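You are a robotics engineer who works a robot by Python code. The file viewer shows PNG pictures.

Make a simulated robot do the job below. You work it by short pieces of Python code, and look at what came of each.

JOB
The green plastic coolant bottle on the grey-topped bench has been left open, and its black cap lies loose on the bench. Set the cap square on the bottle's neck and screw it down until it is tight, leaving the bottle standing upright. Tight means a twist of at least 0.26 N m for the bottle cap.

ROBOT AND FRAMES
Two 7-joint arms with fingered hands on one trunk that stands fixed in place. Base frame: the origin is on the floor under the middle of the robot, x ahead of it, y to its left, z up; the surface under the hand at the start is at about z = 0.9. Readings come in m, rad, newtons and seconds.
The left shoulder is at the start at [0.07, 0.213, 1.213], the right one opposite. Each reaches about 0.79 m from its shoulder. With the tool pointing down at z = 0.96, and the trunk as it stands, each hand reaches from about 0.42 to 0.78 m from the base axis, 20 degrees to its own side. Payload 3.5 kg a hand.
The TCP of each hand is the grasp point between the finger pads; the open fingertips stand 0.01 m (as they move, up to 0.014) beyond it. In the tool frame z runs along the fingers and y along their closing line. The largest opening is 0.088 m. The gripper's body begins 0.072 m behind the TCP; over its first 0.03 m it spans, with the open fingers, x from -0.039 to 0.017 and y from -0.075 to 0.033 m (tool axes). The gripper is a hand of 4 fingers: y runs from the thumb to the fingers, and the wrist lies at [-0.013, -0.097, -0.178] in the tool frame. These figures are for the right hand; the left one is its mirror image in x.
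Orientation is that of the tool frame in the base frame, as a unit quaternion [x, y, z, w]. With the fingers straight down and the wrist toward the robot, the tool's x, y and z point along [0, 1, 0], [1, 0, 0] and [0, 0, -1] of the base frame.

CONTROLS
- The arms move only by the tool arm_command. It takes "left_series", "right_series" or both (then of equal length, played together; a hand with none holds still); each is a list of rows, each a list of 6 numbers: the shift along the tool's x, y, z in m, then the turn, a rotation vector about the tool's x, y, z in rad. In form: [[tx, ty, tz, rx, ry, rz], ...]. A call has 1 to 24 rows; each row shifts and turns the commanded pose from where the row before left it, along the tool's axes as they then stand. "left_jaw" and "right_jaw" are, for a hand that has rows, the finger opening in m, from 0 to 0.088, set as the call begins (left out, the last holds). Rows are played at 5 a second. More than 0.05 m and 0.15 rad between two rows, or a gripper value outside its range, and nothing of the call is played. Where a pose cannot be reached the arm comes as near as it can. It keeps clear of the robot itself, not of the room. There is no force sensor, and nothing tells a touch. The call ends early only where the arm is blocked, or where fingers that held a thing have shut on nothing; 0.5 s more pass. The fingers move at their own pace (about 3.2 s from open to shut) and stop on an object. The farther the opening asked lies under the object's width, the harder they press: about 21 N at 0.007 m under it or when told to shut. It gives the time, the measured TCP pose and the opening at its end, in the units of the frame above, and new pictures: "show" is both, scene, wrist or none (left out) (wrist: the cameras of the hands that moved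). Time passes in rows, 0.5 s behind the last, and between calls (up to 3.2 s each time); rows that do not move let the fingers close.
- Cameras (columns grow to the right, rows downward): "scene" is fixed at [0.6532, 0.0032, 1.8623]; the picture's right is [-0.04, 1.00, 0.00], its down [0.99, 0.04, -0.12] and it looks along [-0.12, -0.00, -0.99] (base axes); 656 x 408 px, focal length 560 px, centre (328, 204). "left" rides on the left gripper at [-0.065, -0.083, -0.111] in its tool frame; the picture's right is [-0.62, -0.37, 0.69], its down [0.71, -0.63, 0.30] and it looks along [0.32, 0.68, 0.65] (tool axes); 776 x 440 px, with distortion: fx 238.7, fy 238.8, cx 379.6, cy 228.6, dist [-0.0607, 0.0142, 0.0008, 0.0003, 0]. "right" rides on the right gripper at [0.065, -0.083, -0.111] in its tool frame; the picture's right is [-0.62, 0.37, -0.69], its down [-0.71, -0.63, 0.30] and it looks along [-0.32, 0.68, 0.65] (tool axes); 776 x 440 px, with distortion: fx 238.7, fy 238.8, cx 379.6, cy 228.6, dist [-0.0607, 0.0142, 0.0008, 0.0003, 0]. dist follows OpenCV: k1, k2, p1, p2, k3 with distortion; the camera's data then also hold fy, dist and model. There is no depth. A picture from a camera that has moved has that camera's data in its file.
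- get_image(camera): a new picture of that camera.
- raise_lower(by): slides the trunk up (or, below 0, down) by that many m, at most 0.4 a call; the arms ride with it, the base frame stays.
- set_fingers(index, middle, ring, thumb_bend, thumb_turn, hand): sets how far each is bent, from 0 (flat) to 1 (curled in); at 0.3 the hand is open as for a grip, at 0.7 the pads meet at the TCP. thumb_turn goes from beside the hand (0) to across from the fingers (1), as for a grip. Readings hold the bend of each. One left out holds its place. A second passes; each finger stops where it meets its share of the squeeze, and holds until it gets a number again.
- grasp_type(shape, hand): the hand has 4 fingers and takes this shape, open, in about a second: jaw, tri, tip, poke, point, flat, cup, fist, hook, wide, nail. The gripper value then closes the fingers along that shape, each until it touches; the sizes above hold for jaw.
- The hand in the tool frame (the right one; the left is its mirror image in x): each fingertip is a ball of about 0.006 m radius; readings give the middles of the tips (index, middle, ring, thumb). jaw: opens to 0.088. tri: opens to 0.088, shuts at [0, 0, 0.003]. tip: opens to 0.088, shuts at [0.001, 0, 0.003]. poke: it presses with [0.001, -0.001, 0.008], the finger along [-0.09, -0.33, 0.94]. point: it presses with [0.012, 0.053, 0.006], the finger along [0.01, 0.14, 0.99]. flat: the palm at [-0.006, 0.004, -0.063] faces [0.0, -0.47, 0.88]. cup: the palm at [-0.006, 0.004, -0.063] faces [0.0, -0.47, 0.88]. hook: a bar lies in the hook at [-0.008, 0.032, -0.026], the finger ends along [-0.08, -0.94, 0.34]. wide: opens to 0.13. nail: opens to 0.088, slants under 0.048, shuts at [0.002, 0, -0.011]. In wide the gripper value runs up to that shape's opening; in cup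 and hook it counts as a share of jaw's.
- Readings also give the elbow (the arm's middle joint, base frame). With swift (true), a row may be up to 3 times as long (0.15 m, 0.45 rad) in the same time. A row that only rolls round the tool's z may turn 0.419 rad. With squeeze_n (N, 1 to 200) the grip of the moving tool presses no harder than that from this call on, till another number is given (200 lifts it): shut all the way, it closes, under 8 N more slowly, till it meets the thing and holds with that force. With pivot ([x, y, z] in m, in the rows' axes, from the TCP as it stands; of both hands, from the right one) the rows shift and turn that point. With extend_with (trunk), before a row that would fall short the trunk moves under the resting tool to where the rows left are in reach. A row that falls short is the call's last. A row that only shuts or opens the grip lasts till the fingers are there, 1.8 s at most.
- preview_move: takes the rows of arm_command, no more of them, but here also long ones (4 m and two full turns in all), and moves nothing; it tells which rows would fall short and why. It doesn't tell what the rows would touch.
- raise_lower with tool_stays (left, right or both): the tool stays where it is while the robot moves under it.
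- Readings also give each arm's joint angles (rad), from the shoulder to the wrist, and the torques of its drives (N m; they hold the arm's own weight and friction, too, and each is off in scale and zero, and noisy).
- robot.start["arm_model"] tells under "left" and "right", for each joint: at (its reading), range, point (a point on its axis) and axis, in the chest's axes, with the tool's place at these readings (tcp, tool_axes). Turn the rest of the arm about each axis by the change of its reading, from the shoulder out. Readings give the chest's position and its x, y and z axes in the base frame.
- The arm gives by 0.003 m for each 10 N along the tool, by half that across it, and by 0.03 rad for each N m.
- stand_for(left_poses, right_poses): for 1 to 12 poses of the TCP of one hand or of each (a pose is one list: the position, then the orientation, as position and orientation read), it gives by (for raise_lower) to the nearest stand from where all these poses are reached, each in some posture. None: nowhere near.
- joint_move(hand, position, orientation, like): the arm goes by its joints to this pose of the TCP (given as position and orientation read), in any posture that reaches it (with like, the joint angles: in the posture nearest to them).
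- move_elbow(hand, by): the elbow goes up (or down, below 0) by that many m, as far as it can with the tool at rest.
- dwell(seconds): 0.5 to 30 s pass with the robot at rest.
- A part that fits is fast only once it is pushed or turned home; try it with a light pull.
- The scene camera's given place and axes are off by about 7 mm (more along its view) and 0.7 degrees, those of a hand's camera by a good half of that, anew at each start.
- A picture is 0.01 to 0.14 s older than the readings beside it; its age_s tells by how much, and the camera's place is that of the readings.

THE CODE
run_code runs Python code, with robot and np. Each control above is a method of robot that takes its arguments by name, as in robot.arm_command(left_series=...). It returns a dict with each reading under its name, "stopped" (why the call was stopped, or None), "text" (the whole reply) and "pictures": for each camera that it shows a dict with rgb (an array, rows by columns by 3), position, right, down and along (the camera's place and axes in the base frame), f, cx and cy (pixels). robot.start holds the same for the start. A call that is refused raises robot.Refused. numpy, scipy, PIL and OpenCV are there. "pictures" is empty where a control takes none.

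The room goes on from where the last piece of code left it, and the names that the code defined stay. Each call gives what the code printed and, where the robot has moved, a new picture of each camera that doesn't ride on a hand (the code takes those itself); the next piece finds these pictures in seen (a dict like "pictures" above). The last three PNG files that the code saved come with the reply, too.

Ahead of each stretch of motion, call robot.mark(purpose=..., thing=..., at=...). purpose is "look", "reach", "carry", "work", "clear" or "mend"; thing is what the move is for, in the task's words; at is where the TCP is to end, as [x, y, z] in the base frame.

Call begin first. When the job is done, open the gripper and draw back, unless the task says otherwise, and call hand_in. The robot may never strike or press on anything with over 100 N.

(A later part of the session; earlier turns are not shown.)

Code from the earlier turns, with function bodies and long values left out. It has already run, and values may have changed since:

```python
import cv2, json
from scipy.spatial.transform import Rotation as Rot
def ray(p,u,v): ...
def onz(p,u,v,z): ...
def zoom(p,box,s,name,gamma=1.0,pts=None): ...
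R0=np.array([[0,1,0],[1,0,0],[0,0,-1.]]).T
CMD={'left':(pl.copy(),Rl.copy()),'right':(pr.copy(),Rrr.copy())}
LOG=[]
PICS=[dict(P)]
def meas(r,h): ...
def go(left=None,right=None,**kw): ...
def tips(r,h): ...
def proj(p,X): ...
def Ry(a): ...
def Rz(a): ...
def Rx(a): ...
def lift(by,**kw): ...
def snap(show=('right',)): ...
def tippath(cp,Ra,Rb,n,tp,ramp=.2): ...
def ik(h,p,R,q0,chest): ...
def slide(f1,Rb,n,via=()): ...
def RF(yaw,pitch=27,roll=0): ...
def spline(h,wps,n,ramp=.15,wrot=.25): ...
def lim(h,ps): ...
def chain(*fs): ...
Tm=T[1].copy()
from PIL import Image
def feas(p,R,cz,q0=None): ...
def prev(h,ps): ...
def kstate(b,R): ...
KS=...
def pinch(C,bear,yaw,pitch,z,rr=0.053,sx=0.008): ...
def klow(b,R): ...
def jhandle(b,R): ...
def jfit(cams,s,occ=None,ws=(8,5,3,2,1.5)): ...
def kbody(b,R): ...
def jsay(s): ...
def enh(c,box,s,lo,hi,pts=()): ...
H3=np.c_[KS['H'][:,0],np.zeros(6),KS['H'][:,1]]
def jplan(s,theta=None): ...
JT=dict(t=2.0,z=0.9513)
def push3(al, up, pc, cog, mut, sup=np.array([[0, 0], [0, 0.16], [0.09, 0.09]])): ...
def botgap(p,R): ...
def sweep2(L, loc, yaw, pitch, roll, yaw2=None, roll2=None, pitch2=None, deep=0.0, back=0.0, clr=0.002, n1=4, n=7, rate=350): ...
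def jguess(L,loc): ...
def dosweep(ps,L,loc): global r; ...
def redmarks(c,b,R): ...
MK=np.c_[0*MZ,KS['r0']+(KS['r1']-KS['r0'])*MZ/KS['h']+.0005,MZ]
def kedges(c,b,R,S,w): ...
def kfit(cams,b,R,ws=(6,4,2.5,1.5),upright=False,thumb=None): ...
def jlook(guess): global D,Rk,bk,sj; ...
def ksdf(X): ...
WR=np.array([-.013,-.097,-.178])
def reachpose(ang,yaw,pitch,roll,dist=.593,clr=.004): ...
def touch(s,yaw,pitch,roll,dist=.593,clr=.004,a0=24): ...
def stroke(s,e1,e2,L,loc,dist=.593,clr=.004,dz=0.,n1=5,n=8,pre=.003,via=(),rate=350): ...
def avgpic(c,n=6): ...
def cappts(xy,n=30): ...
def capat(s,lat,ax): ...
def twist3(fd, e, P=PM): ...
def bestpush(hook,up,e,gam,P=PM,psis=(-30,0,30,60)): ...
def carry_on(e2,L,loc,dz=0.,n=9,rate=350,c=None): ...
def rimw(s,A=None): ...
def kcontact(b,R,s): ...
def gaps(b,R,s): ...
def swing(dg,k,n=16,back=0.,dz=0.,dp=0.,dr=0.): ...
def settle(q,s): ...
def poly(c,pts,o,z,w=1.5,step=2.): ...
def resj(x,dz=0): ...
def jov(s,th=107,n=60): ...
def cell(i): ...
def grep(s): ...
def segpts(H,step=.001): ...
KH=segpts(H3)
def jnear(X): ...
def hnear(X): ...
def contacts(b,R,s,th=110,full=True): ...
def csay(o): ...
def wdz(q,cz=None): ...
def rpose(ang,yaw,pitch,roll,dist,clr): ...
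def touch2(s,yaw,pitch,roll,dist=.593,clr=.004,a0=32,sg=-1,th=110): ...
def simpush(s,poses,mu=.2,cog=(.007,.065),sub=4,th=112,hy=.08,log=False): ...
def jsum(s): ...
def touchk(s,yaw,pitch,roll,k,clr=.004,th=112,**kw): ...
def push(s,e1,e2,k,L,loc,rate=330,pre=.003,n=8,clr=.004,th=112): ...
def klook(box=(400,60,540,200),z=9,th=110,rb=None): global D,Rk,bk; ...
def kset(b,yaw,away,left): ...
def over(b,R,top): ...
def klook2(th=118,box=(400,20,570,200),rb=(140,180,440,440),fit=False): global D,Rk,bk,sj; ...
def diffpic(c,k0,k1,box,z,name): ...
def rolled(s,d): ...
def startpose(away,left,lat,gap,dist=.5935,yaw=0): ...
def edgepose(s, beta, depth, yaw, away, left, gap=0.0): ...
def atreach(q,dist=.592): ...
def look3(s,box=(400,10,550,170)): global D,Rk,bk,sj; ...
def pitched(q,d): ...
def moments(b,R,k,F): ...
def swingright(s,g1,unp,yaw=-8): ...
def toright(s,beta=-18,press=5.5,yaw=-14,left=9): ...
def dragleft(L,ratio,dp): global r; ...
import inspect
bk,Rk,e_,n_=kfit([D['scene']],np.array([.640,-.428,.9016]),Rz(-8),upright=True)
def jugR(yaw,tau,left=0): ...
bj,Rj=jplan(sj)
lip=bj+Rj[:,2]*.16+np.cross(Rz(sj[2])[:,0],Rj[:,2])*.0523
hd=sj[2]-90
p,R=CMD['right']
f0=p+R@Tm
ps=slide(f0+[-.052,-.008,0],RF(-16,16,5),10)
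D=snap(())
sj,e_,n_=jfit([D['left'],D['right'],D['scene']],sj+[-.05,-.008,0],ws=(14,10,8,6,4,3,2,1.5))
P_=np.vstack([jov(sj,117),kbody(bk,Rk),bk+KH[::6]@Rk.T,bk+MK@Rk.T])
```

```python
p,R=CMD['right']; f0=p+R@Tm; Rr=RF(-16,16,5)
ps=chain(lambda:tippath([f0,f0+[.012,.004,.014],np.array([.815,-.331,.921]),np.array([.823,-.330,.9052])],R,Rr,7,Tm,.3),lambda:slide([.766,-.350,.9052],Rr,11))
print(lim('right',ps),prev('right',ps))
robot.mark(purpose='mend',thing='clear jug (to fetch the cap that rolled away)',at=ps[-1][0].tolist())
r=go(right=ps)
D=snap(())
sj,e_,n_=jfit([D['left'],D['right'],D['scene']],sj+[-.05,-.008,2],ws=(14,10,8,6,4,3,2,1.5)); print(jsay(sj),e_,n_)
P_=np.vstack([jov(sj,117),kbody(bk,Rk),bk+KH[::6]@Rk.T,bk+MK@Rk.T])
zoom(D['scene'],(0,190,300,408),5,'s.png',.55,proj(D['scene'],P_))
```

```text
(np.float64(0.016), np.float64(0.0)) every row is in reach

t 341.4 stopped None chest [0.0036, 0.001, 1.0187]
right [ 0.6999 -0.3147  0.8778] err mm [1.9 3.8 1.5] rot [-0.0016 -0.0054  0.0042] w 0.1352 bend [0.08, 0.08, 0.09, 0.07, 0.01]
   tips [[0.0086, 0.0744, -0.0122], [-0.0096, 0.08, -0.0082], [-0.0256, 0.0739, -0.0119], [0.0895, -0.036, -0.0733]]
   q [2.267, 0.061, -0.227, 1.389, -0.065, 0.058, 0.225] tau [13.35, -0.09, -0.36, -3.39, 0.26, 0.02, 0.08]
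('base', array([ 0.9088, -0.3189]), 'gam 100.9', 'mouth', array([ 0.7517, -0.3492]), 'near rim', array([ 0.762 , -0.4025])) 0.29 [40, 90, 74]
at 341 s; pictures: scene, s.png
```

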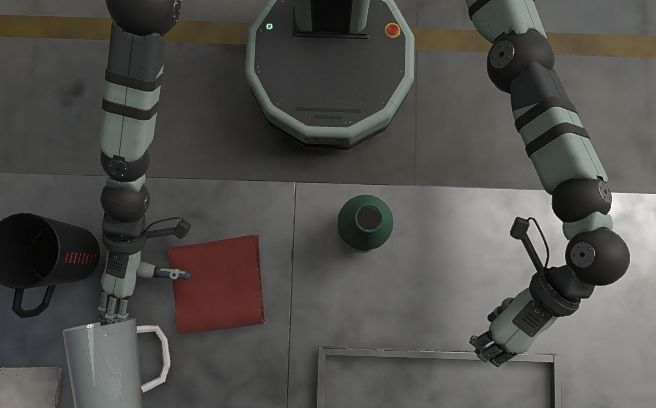

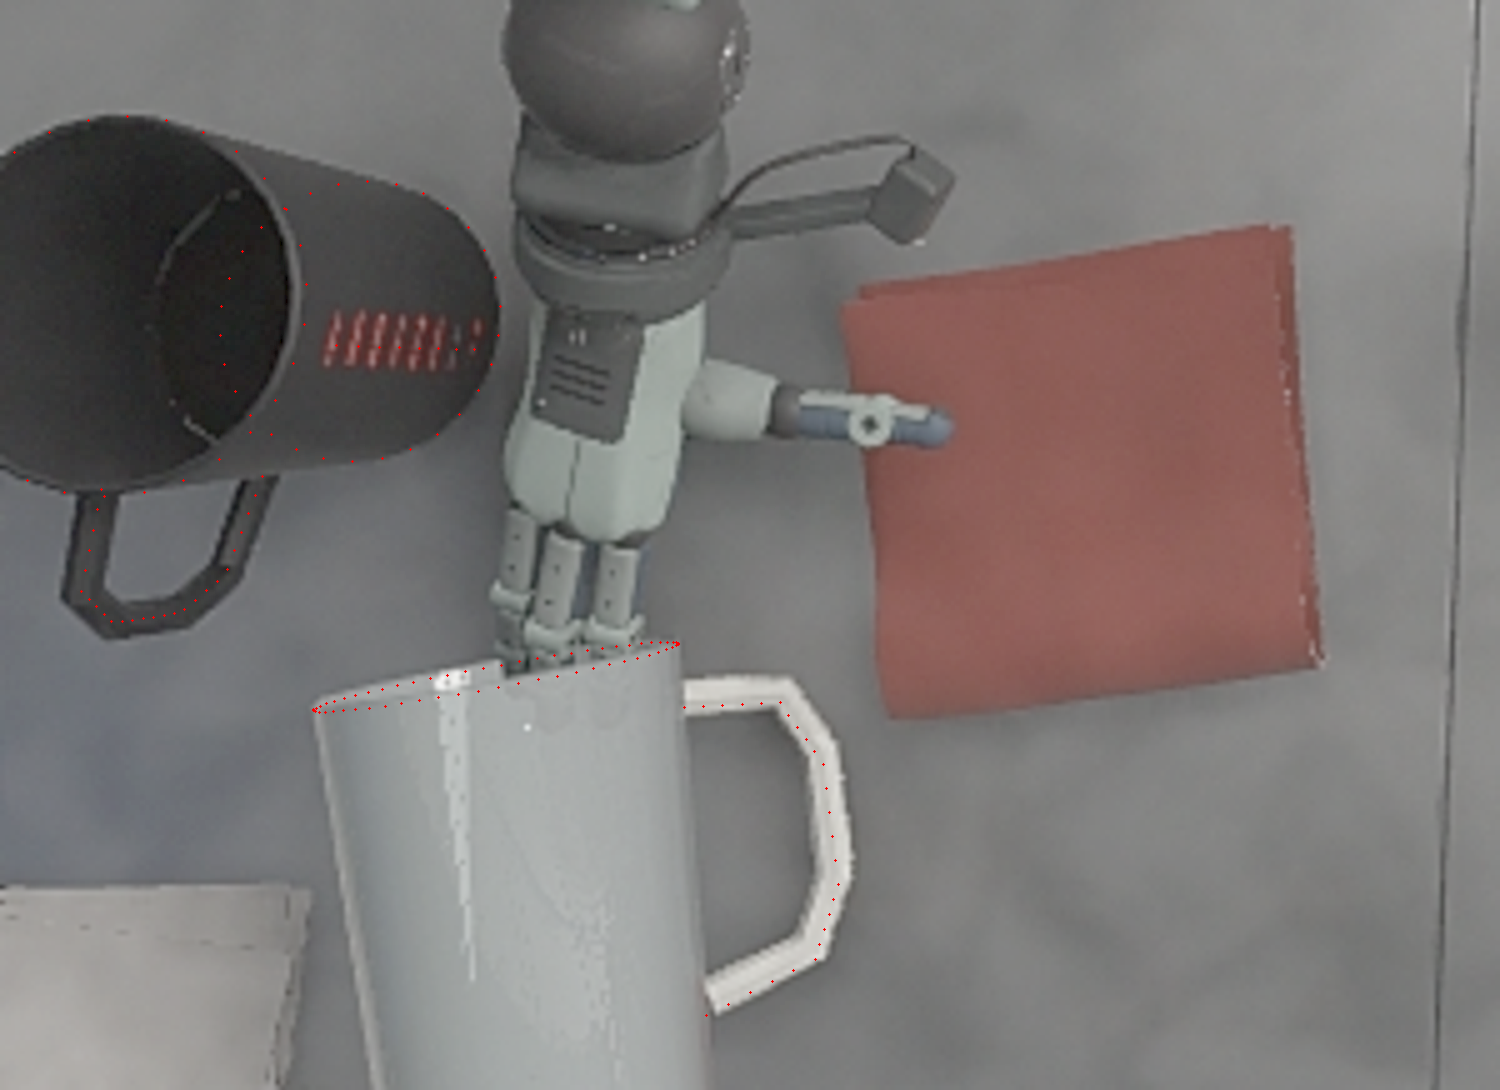

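```python
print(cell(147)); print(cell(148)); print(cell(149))
pl,Rl=CMD['left']; print(pl,Rot.from_matrix(Rl@R0.T).as_euler('ZXY',degrees=True),D['left']['position'],LOG[-1]['left_joint angles'])
def camat(h,q):
    pm,Rm=meas(LOG[-1],h); c=dict(D[h]); T_=q[1]@Rm.T; c['position']=q[0]+T_@(c['position']-pm)
    for k in ('right','down','along'): c[k]=T_@c[k]
    return c
HM=np.array([(0,225),(100,235),(160,245),(290,185),(345,205),(392,240),(385,280),(418,285),(418,315),(310,330),(395,440),(0,440)],np.float32)
KEY=np.array([[.752,-.349,1.01],[.752,-.349,.9],[.58,-.38,.9],[.62,-.38,1.08],[1.1,-.13,.9],[.9,-.17,1.07],[.8,-.17,.9]])
res=[]
for yaw in range(-95,-10,10):
  for pit in range(0,70,10):
    for rol in range(-60,61,15):
      for x in (.70,.74,.78,.82):
        for y in (.05,.1,.15,.2):
          for z in (.98,1.02):
            q=(np.array([x,y,z]),RF(yaw,pit,rol)); c=camat('left',q); u=proj(c,KEY)
            if ((KEY-c['position'])@c['along']).min()<.1: continue
            m=min(u[:,0].min(),776-u[:,0].max(),u[:,1].min(),440-u[:,1].max())
            if m<10: continue
            m=min(m,min(-cv2.pointPolygonTest(HM,(float(a),float(b_)),True) for a,b_ in u))
            if m<10: continue
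            w=q[0]+q[1]@(WR*[-1,1,1]); 
            if np.linalg.norm(w-[.07,.213,1.18])>.58 or c['position'][2]<.96 or w[2]<1.0: continue
            res.append((np.linalg.norm(c['position']-[.85,-.3,.95]),yaw,pit,rol,x,y,z,round(m),c['position'].round(3),w.round(3)))
res.sort(key=lambda a:a[0]); print(len(res))
for a in res[:25]: print(a)
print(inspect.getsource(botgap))
```

```text
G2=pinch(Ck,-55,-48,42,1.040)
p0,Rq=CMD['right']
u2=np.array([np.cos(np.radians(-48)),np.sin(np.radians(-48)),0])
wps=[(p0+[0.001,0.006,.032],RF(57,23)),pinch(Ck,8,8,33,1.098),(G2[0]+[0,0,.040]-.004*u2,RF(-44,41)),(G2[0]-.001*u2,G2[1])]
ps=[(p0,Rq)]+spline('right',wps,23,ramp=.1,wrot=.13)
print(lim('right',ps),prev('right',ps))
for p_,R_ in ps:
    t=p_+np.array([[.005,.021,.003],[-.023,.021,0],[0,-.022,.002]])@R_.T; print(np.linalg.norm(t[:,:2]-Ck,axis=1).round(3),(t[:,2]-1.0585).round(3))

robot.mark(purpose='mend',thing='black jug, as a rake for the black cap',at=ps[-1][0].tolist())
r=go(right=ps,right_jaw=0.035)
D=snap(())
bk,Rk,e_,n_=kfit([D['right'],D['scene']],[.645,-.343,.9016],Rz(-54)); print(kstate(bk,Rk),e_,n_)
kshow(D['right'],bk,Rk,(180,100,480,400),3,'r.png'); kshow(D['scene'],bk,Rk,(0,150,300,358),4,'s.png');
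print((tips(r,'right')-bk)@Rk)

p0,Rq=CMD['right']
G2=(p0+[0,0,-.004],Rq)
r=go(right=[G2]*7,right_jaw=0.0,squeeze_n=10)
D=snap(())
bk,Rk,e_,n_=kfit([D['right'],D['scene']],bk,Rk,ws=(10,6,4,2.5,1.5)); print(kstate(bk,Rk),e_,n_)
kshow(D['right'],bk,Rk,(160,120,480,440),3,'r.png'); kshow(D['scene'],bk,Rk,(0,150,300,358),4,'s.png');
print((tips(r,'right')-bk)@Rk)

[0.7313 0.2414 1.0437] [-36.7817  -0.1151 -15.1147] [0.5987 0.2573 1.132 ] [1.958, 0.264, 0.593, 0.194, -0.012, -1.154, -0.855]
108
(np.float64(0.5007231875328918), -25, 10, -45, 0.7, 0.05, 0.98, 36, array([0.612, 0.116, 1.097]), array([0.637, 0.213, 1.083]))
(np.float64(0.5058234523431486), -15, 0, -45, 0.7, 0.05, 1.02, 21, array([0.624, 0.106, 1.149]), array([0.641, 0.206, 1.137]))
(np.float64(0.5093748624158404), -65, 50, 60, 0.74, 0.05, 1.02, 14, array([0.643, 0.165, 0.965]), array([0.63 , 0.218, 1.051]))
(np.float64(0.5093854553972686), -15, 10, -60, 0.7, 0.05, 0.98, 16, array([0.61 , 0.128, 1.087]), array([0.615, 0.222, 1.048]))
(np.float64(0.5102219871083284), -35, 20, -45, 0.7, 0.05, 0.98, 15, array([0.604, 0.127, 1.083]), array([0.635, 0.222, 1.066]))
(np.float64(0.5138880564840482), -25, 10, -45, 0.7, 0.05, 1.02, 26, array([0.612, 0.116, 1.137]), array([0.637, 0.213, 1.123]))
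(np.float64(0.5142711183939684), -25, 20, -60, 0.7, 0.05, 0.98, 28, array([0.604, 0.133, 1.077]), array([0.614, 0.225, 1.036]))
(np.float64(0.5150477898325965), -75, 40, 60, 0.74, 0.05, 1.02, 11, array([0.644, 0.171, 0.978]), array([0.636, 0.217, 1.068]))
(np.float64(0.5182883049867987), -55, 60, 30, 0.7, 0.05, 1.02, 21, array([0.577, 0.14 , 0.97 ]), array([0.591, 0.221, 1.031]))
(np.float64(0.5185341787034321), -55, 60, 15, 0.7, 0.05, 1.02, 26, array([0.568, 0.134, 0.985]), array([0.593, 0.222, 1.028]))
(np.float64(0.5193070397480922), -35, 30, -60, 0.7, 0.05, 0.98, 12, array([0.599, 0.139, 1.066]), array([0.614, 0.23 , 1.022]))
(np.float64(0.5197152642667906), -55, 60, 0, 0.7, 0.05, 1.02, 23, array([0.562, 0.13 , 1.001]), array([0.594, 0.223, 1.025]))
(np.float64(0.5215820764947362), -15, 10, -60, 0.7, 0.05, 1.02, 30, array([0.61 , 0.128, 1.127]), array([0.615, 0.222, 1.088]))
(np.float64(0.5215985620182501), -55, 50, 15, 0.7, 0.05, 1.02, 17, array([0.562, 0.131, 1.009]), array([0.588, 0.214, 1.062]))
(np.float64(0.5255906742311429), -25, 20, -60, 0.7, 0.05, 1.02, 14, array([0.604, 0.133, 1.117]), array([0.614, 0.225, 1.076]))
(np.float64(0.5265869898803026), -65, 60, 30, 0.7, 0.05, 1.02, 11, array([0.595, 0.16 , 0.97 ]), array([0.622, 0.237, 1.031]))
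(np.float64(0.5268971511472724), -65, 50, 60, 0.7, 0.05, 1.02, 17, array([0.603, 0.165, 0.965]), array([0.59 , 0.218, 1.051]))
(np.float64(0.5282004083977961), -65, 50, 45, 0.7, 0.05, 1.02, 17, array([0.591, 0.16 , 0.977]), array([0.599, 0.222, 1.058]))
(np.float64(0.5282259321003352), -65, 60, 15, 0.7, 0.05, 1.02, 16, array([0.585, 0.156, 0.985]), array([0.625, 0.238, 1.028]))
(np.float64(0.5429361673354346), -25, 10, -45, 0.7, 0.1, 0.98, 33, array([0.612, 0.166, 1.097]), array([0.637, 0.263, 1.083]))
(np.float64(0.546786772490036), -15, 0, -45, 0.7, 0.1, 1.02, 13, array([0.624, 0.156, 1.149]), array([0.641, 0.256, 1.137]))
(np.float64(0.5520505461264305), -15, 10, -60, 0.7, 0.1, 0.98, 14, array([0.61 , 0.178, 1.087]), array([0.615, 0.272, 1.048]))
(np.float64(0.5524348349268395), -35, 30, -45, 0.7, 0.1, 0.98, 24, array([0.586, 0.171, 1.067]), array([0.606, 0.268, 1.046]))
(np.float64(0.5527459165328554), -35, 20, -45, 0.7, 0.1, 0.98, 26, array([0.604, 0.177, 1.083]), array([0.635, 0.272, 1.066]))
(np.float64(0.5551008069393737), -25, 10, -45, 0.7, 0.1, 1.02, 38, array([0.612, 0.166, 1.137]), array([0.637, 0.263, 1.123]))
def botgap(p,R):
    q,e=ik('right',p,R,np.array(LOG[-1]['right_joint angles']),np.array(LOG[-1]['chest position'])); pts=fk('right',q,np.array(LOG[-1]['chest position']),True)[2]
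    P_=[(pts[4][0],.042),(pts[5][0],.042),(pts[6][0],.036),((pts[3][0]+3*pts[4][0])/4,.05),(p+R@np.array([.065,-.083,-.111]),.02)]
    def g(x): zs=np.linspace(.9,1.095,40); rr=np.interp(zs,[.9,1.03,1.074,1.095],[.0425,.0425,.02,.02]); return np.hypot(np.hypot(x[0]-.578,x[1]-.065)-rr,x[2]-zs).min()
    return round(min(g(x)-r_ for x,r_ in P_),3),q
at 341 s; pictures: none, as the robot has not moved
```

```python
p,R=CMD['right']; f0=p+R@Tm
ps=tippath([f0,f0+[0,.001,.014],f0+[-.035,.014,.026],f0+[-.05,.028,.06]],R,RF(-14,20,3),9,Tm,.3)
print(lim('right',ps),prev('right',ps))
Ck=np.array([.640,-.4272]); G3=pinch(Ck,-10,-3,42,1.040)
robot.mark(purpose='mend',thing='black jug (to hold the clear jug as a rake for the cap)',at=G3[0].tolist())
r=go(right=ps)
r=lift(.16,tool_stays='left'); cz=r['chest position'][2]
print(CMD)
D=snap(())
sj,e_,n_=jfit([D['left'],D['right'],D['scene']],sj,ws=(10,8,6,4,3,2,1.5)); print(jsay(sj),e_,n_)
bk,Rk,e_,n_=kfit([D['scene'],D['right']],bk,Rk,upright=True); print(kstate(bk,Rk),e_,n_)
P_=np.vstack([jov(sj,117),kbody(bk,Rk),bk+KH[::6]@Rk.T,bk+MK@Rk.T])
zoom(D['right'],(0,0,776,440),2,'r.png',.55,proj(D['right'],P_))
```

```text
(np.float64(0.012), np.float64(0.013)) every row is in reach

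t 343.7 stopped None chest [0.0037, 0.0007, 1.0187]
right [ 0.649  -0.2917  0.9288] err mm [ 0.1  2.4 -2.1] rot [ 0.0014  0.0014 -0.0011] w 0.135 bend [0.09, 0.08, 0.1, 0.06, 0.01]
   tips [[0.0084, 0.0731, -0.0121], [-0.009, 0.0798, -0.0087], [-0.0261, 0.0722, -0.0109], [0.0895, -0.036, -0.0733]]
   q [2.517, -0.024, -0.227, 1.709, -0.051, 0.175, 0.204] tau [12.17, -0.35, -0.43, -5.08, 0.28, 0.71, 0.08]
t 347.6 stopped None chest [0.0054, 0.0004, 1.1778]
right [ 0.6492 -0.2926  1.0892] err mm [0. 0. 0.] rot [ 0.0014  0.0014 -0.0011] w 0.135 bend [0.09, 0.08, 0.1, 0.06, 0.01]
   tips [[0.0084, 0.0731, -0.0121], [-0.009, 0.0798, -0.0087], [-0.0261, 0.0722, -0.0109], [0.0895, -0.036, -0.0733]]
   q [2.519, -0.033, -0.237, 1.71, -0.063, 0.175, 0.213] tau [12.27, 0.25, -0.79, -5.12, 0.15, 0.58, 0.01]
{'left': (array([0.7315, 0.2418, 1.0423]), array([[ 0.5988,  0.7735,  0.2077],
       [ 0.8009, -0.5776, -0.1577],
       [-0.002 ,  0.2608, -0.9654]])), 'right': (array([ 0.6492, -0.2926,  1.0892]), array([[ 0.2416,  0.9074,  0.3438],
       [ 0.969 , -0.2447, -0.035 ],
       [ 0.0523,  0.3416, -0.9384]]))}
('base', array([ 0.9074, -0.3149]), 'gam 101.2', 'mouth', array([ 0.7505, -0.3461]), 'near rim', array([ 0.7611, -0.3993])) 0.46 [45, 124, 73]
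('base', array([ 0.6404, -0.4261,  0.9016]), 'yaw -10.4 bottom-away -0.0 top-left 0.0') 0.36 [57, 60]
at 348 s; pictures: scene, r.png
```

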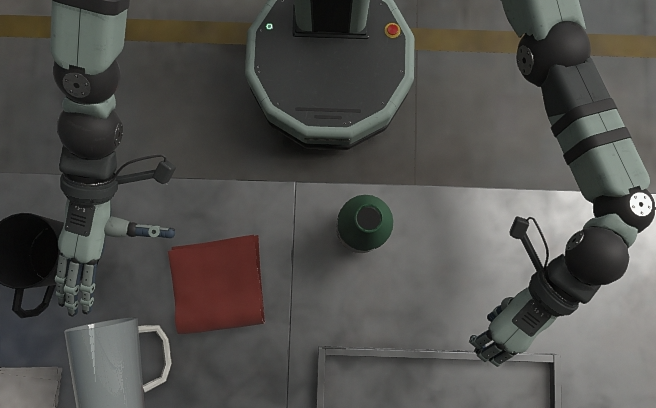

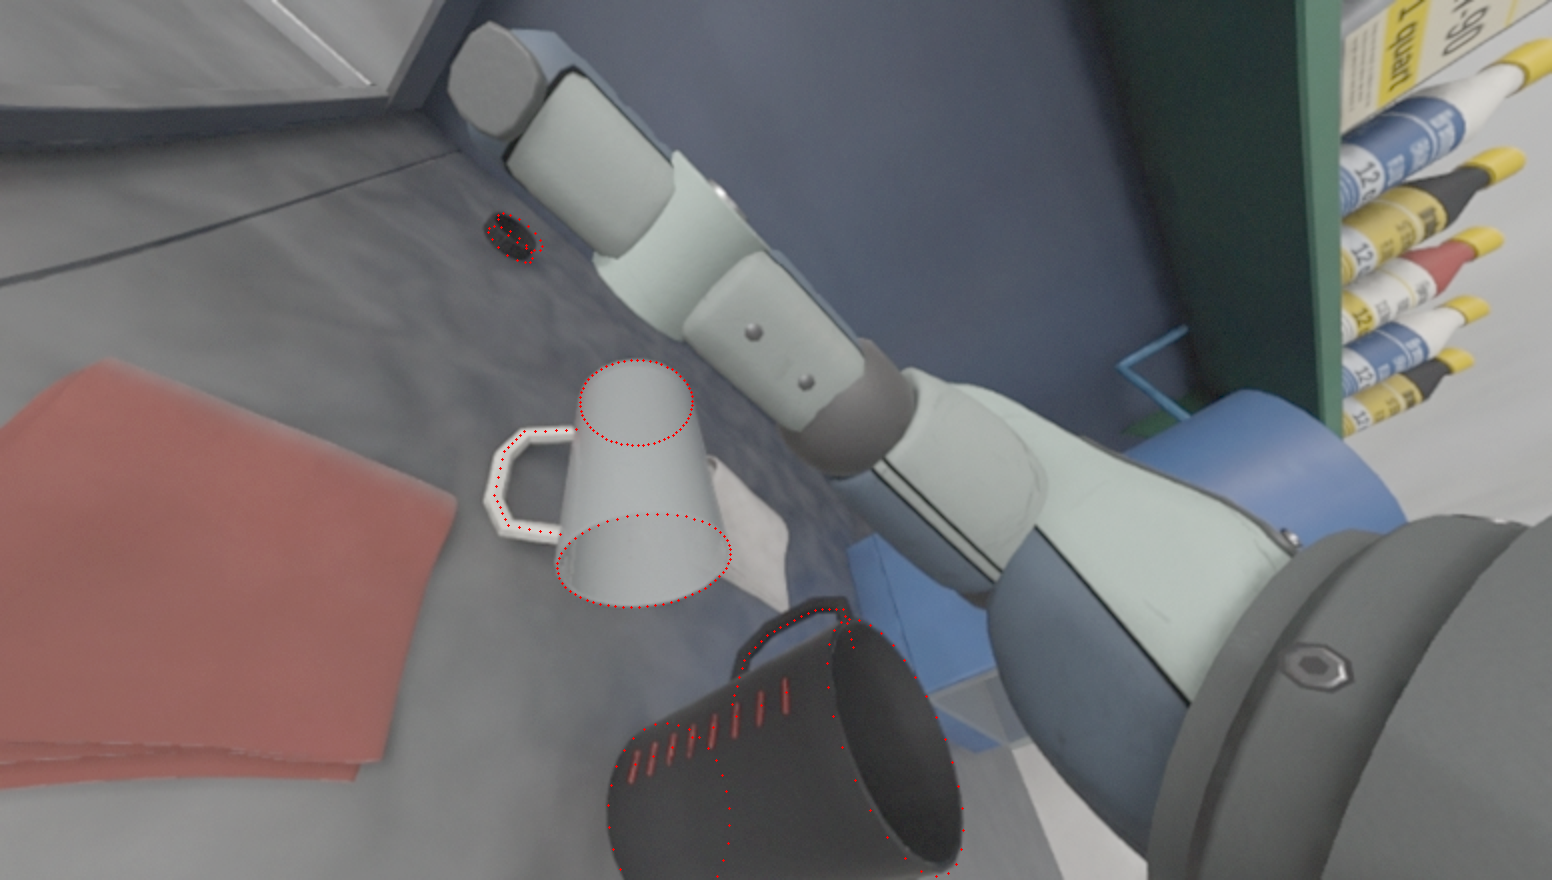

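```python
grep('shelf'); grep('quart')
for u,v in [(648,5),(657,205),(545,5),(588,160),(745,82),(735,150)]:
    o,w=ray(D['right'],u,v); print((u,v),o.round(3),w.round(3),[ (o+w*(x-o[0])/w[0]).round(3) for x in (.9,1.0,1.19)])
print(len(PICS))
ims=[]
for k in range(0,len(PICS),max(1,len(PICS)//20)):
    if 'right' in PICS[k]:
        im=cv2.resize(zoom(PICS[k]['right'],(0,0,776,440),1,None,.6),(388,220)); cv2.putText(im,str(k),(5,25),0,.8,(255,255,0),2); ims.append(im)
ims=ims[:20]; ims+= [ims[0]*0]*(20-len(ims))
Image.fromarray(np.vstack([np.hstack(ims[i*4:i*4+4]) for i in range(5)])).save('m.png')
```

```text
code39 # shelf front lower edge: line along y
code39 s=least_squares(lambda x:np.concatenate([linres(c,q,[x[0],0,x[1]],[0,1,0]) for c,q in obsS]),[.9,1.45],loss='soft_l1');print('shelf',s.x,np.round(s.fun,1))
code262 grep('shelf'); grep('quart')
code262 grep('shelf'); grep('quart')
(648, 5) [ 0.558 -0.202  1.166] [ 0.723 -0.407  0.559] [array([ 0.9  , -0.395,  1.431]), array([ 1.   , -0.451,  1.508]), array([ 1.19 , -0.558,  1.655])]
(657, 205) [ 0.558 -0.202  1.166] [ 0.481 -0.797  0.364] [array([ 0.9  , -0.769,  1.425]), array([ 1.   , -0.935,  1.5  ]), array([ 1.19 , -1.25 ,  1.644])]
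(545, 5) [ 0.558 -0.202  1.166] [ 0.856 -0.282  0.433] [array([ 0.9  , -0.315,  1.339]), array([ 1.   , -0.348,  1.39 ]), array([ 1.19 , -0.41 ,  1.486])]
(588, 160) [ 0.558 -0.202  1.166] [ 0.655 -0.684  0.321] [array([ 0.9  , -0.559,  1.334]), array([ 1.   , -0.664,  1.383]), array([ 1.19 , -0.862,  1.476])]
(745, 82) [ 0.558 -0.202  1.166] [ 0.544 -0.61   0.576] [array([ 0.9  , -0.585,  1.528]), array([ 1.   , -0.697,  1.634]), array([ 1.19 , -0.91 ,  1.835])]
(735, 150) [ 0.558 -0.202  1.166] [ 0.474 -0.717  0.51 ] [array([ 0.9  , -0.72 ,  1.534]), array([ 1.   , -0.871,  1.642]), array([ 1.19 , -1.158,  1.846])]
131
at 348 s; pictures: m.png
```

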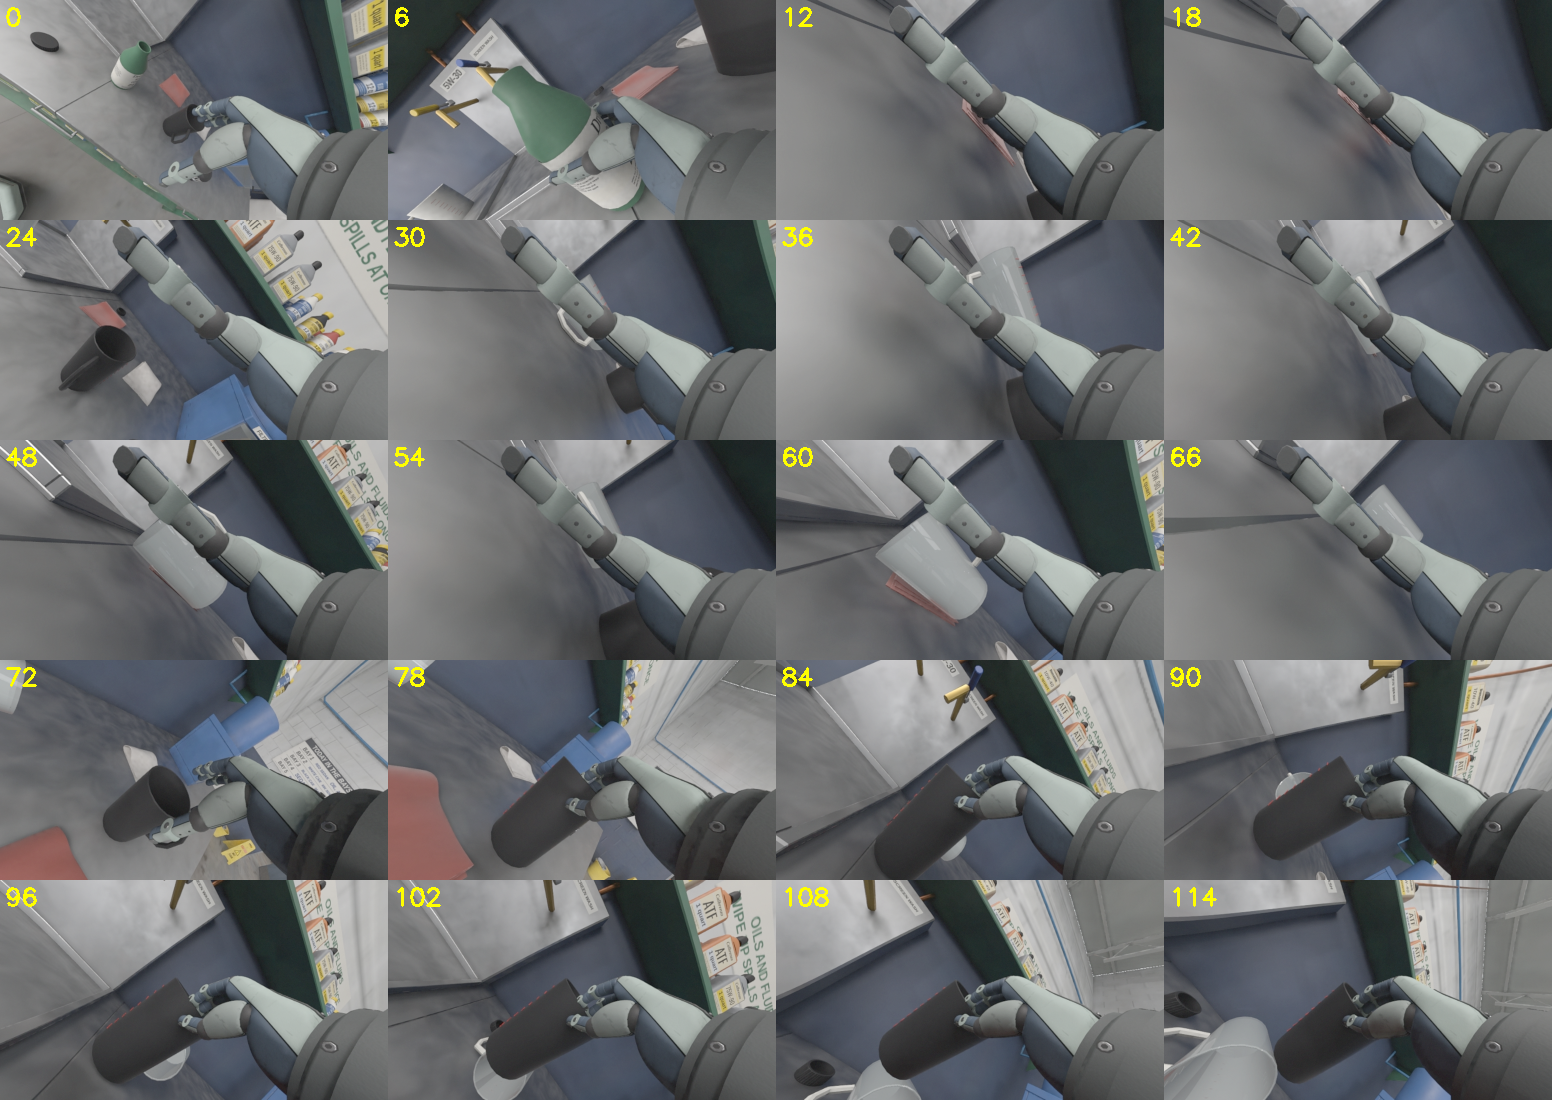

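```python
Ck=np.array([.6402,-.4266]); G3=pinch(Ck,-22,-16,42,1.040); u2=Rz(-16)[:,0]
p0,Rq=CMD['right']
wps=[(np.array([.605,-.36,1.10]),RF(-15,35,1)),(G3[0]+[0,0,.042]-.004*u2,RF(-16,41)),(G3[0]-.001*u2,G3[1])]
ps=spline('right',wps,20,ramp=.15,wrot=.13)
print(lim('right',ps),prev('right',ps))
pl,Rl=CMD['left']; WL=WR*[-1,1,1]; w=pl+Rl@WL; print(w)
for yaw,pit,rol in [(-50,20,0),(-55,25,0),(-45,20,-15),(-40,20,-25),(-50,30,-10)]:
    R_=RF(yaw,pit,rol); q=(np.array([.632,.29,1.13])-R_@WL,R_); c=camat('left',q); u=proj(c,KEY)
    print(yaw,pit,rol,q[0].round(3),c['position'].round(3),u.round().astype(int).tolist(),[round(-cv2.pointPolygonTest(HM,(float(a),float(b_)),True)) for a,b_ in u], prev('left',spline('left',[q],20)))
```

```text
(np.float64(0.012), np.float64(0.035)) every row is in reach

[0.6273 0.3363 1.1888]
-50 20 0 [0.72  0.165 0.996] [0.588 0.216 1.074] [[456, 8], [493, 55], [602, -50], [508, -151], [367, 198], [355, 93], [460, 123]] [226, 209, 358, 391, 19, 108, 134] every row is in reach

-55 25 0 [0.715 0.149 1.01 ] [0.584 0.216 1.076] [[453, 56], [489, 94], [578, 11], [488, -57], [371, 228], [360, 131], [461, 157]] [184, 174, 295, 298, -3, 75, 108] every row is in reach

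-45 20 -15 [0.706 0.149 1.004] [0.586 0.204 1.097] [[497, 42], [517, 96], [637, 38], [584, -84], [361, 195], [378, 94], [469, 154]] [221, 191, 318, 375, 18, 116, 116] every row is in reach

-40 20 -25 [0.704 0.14  1.014] [0.591 0.197 1.113] [[530, 70], [538, 127], [666, 96], [642, -34], [365, 191], [403, 98], [481, 175]] [219, 185, 309, 371, 23, 122, 110] every row is in reach

-50 30 -10 [0.719 0.137 1.028] [0.588 0.203 1.094] [[506, 79], [533, 126], [651, 58], [570, -29], [385, 233], [396, 137], [491, 184]] [197, 182, 316, 322, 2, 85, 114] every row is in reach
at 348 s; pictures: scene
```

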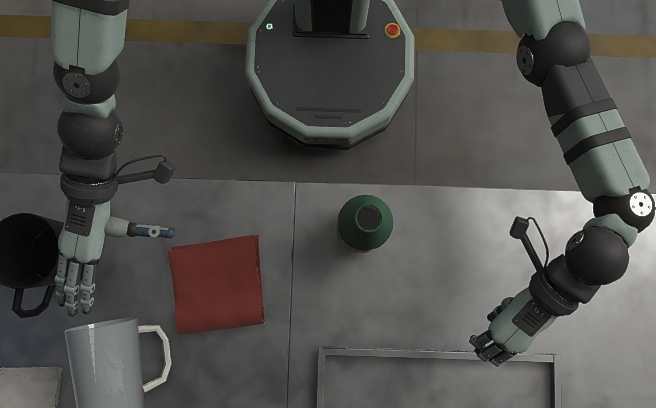

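```python
R_=RF(-40,20,-25); WATCH=(np.array([.632,.29,1.13])-R_@WL,R_); pl_=spline('left',[WATCH],20,ramp=.25)
robot.mark(purpose='mend',thing='black jug (to hold the clear jug as a rake for the cap)',at=ps[-1][0].tolist())
r=go(left=pl_[:15],right=ps[:15],right_jaw=0.035) if 0 else go(left=pl_,right=ps,right_jaw=0.035)
D=snap(())
bk,Rk,e_,n_=kfit([D['right'],D['scene']],bk,Rk); print(kstate(bk,Rk),e_,n_)
P_=np.vstack([jov(sj,117),kbody(bk,Rk),bk+KH[::6]@Rk.T,bk+MK@Rk.T])
zoom(D['right'],(0,0,776,440),2,'r.png',.55,proj(D['right'],P_)); zoom(D['left'],(330,0,720,260),4,'l.png',.55,proj(D['left'],P_))
print((tips(r,'right')-bk)@Rk)
```

```text
t 352.2 stopped None chest [0.0046, -0.0003, 1.1793]
right [ 0.593  -0.3989  1.0398] err mm [ 0.7 -0.1 -0.2] rot [ 0.0024 -0.0021 -0.0009] w 0.0346 bend [0.54, 0.54, 0.54, 0.55, 1.0]
   tips [[0.0051, 0.023, 0.0028], [-0.0088, 0.0244, 0.0031], [-0.022, 0.0238, -0.0001], [0.0002, -0.0251, 0.0026]]
   q [2.368, 0.188, -0.447, 1.986, -0.372, 1.002, -0.164] tau [11.56, -2.92, -0.36, -3.19, -0.14, 0.75, 0.04]
('base', array([ 0.6403, -0.4271,  0.8984]), 'yaw -11.2 bottom-away 0.0 top-left 0.0') 0.25 [25, 79]
[[-0.0325  0.0218  0.1548]
 [-0.0325  0.0078  0.1554]
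 [-0.0361 -0.0051  0.1574]
 [-0.0687  0.02    0.1227]]
at 352 s; pictures: scene, r.png, l.png
```

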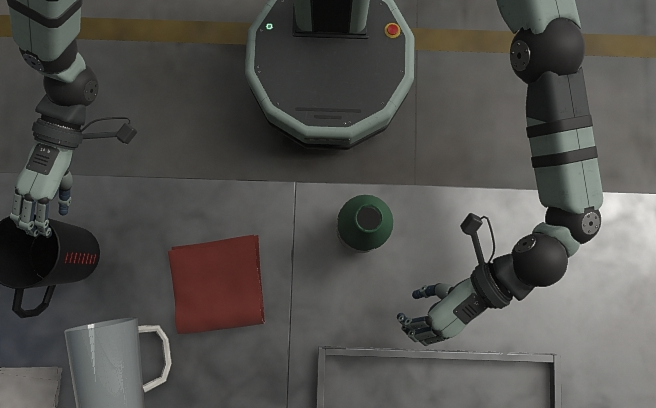

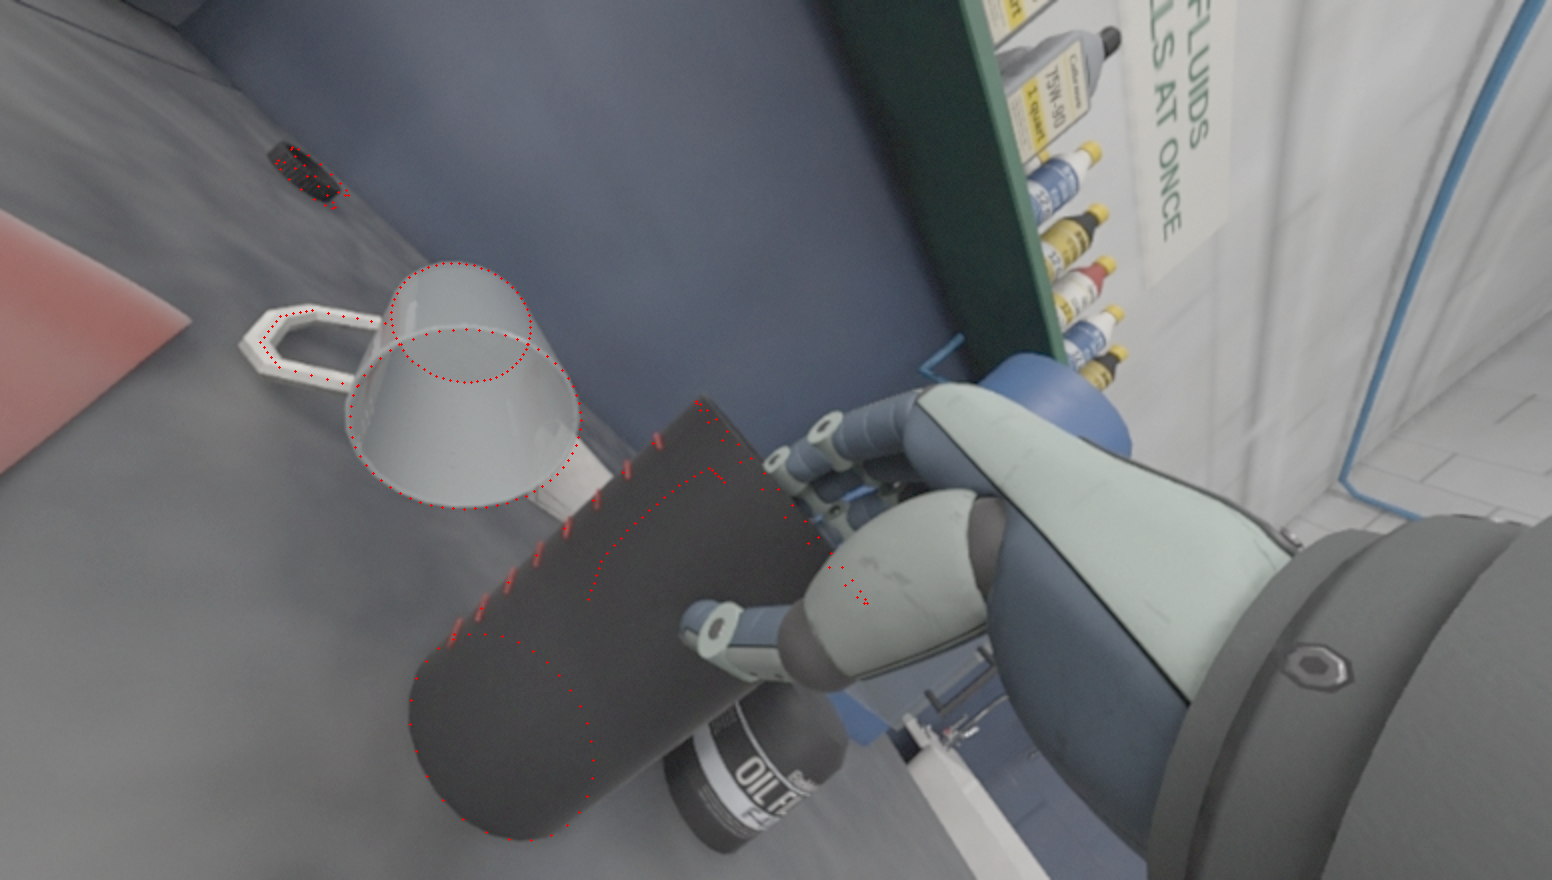

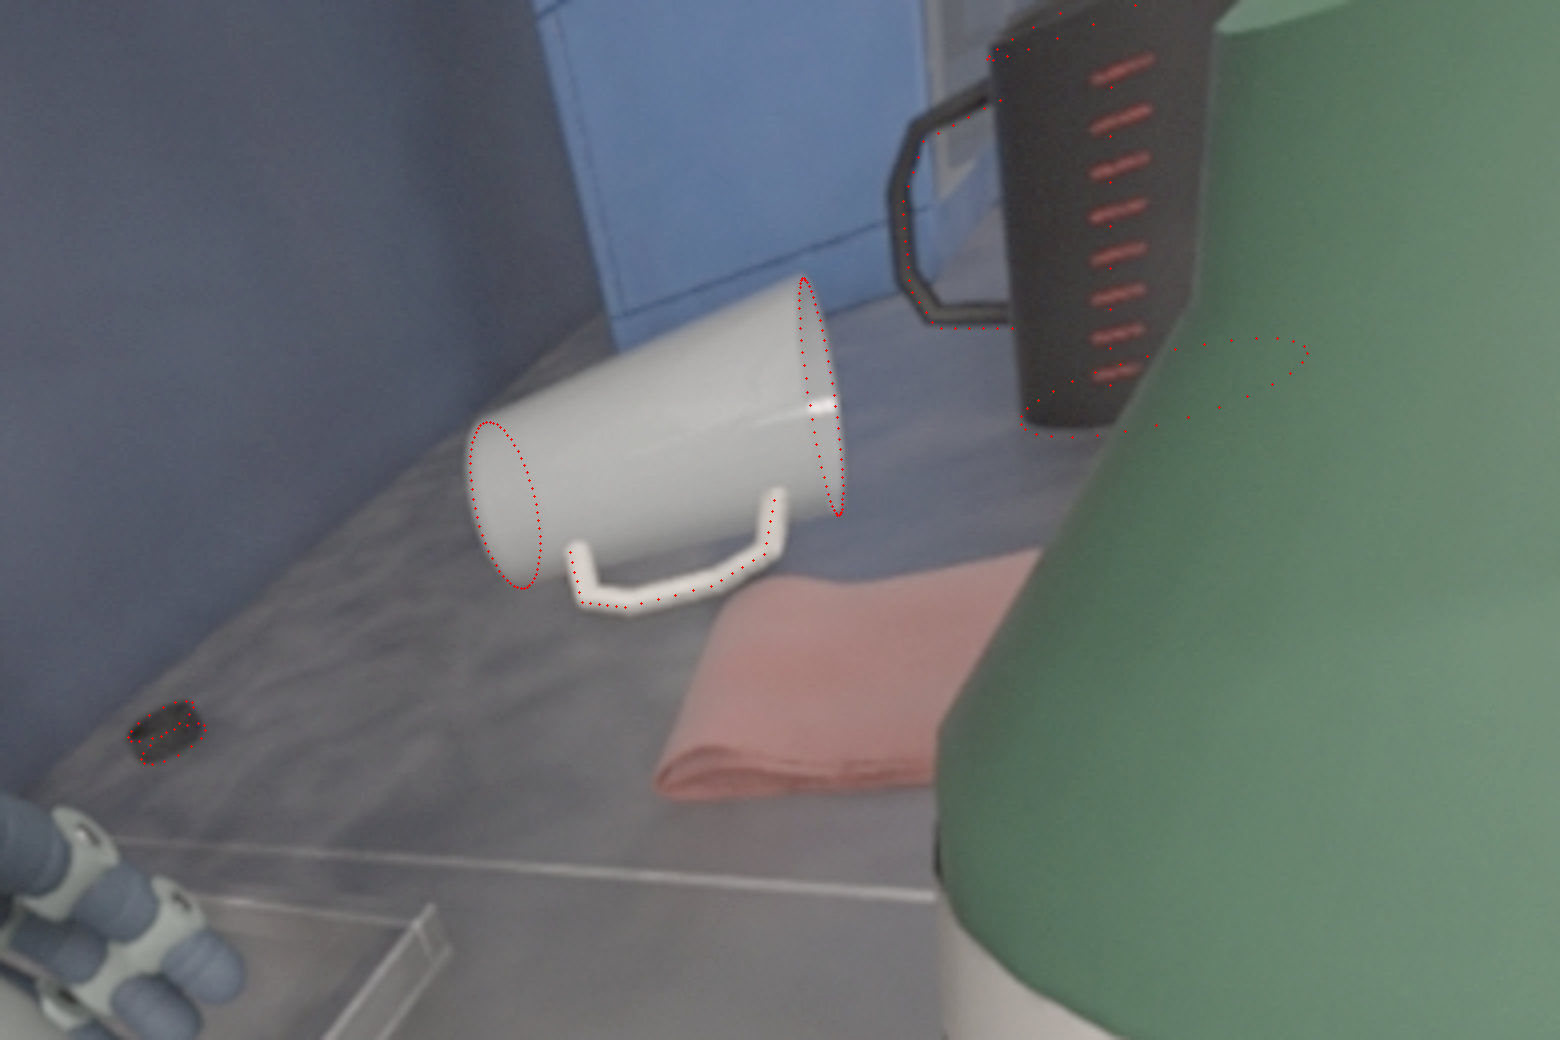

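```python
Lp=avgpic('left',8)
b0_,R0_=np.array([.6402,-.4266,.9016]),Rz(-10.4)
P_=np.vstack([jov(sj,117),kbody(b0_,R0_),b0_+KH[::3]@R0_.T,b0_+MK@R0_.T])
zoom(Lp,(510,0,640,135),9,'l.png',.55,proj(Lp,P_))
print(H3)
```

```text
[[0.054  0.     0.1377]
 [0.0844 0.     0.1331]
 [0.0954 0.     0.1104]
 [0.0954 0.     0.0705]
 [0.0849 0.     0.0482]
 [0.049  0.     0.0393]]
at 352 s; pictures: l.png
```

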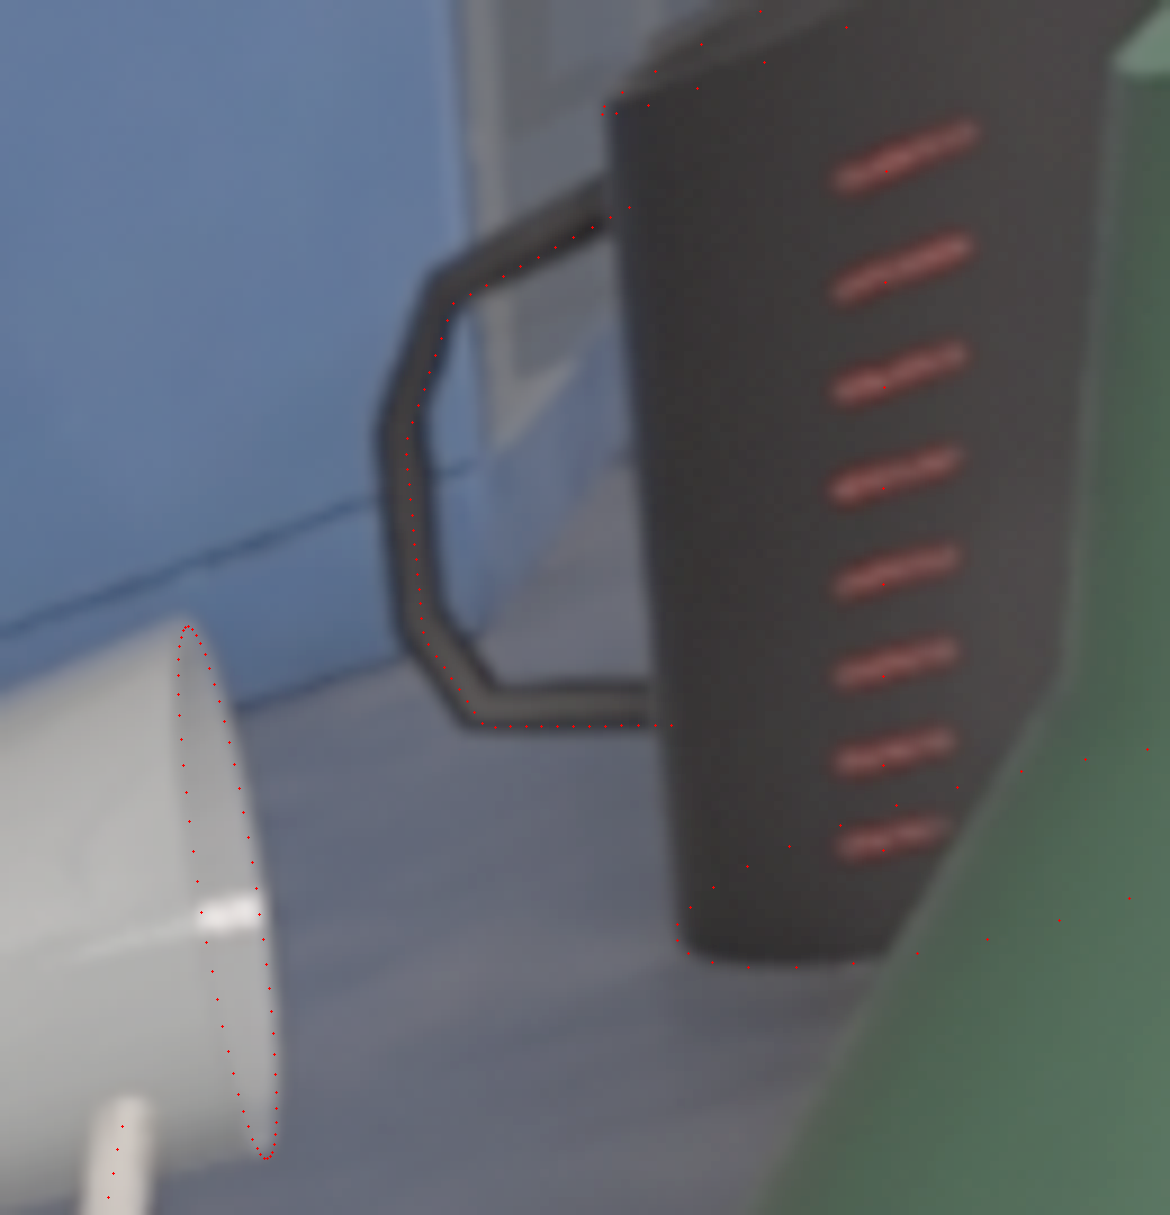

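```python
p0,Rq=CMD['right']
G3=(p0+[0,0,-.005],Rq)
r=go(right=[G3]*7,right_jaw=0.0,squeeze_n=12)
r=go(right=[G3]*2,squeeze_n=21)
HT=np.array([(0.054,0.1405),(0.0848,0.136),(0.0958,0.1125),(0.0958,0.073),(0.0849,0.051),(0.049,0.042)])
KS['H']=HT.copy(); KS['h']=.159; H3=np.c_[HT[:,0],np.zeros(6),HT[:,1]]; KH=np.vstack([np.linspace(H3[i],H3[i+1],30) for i in range(5)])
def jhandle(b,R): return b+KH[::5]@R.T
D=snap(())
bk,Rk,e_,n_=kfit([D['right'],D['scene'],D['left']],bk,Rk,ws=(10,6,4,2.5,1.5)); print(kstate(bk,Rk),e_,n_)
P_=np.vstack([jov(sj,117),kbody(bk,Rk),bk+KH[::6]@Rk.T,bk+MK@Rk.T])
zoom(D['right'],(160,120,480,440),3,'r.png',.55,proj(D['right'],P_)); zoom(D['left'],(510,0,640,135),8,'l.png',.55,proj(D['left'],P_))
print((tips(r,'right')-bk)@Rk)
```

```text
t 354.0 stopped None chest [0.0048, -0.0004, 1.1793]
right [ 0.5934 -0.3974  1.0349] err mm [ 1.1  1.4 -0.1] rot [ 0.0012  0.0026 -0.0001] w 0.0087 bend [0.6, 0.7, 0.69, 0.68, 1.0]
   tips [[0.0046, 0.0169, 0.0025], [-0.0093, 0.006, 0.0024], [-0.0231, 0.0081, -0.0003], [0.0004, -0.0073, 0.0014]]
   q [2.356, 0.19, -0.442, 1.981, -0.37, 1.004, -0.164] tau [12.02, -2.0, -0.38, -3.0, 0.0, 0.76, 0.02]
t 354.9 stopped None chest [0.0046, -0.0003, 1.1793]
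right [ 0.5931 -0.3973  1.035 ] err mm [ 0.8  1.5 -0. ] rot [ 0.0048  0.0053 -0.0004] w 0.0078 bend [0.62, 0.7, 0.7, 0.69, 1.0]
   tips [[0.0049, 0.0167, 0.0023], [-0.0092, 0.0052, 0.003], [-0.0229, 0.0063, 0.0001], [0.001, -0.0058, 0.0021]]
   q [2.358, 0.192, -0.442, 1.981, -0.368, 1.0, -0.162] tau [12.43, -2.21, -0.61, -3.64, -0.01, 0.9, -0.01]
('base', array([ 0.6386, -0.4275,  0.9018]), 'yaw -10.6 bottom-away 0.5 top-left 0.3') 0.25 [36, 77, 61]
[[-0.0345  0.024   0.1431]
 [-0.044   0.0108  0.1349]
 [-0.0464 -0.0028  0.1377]
 [-0.0519  0.0218  0.1285]]
at 355 s; pictures: scene, r.png, l.png
```

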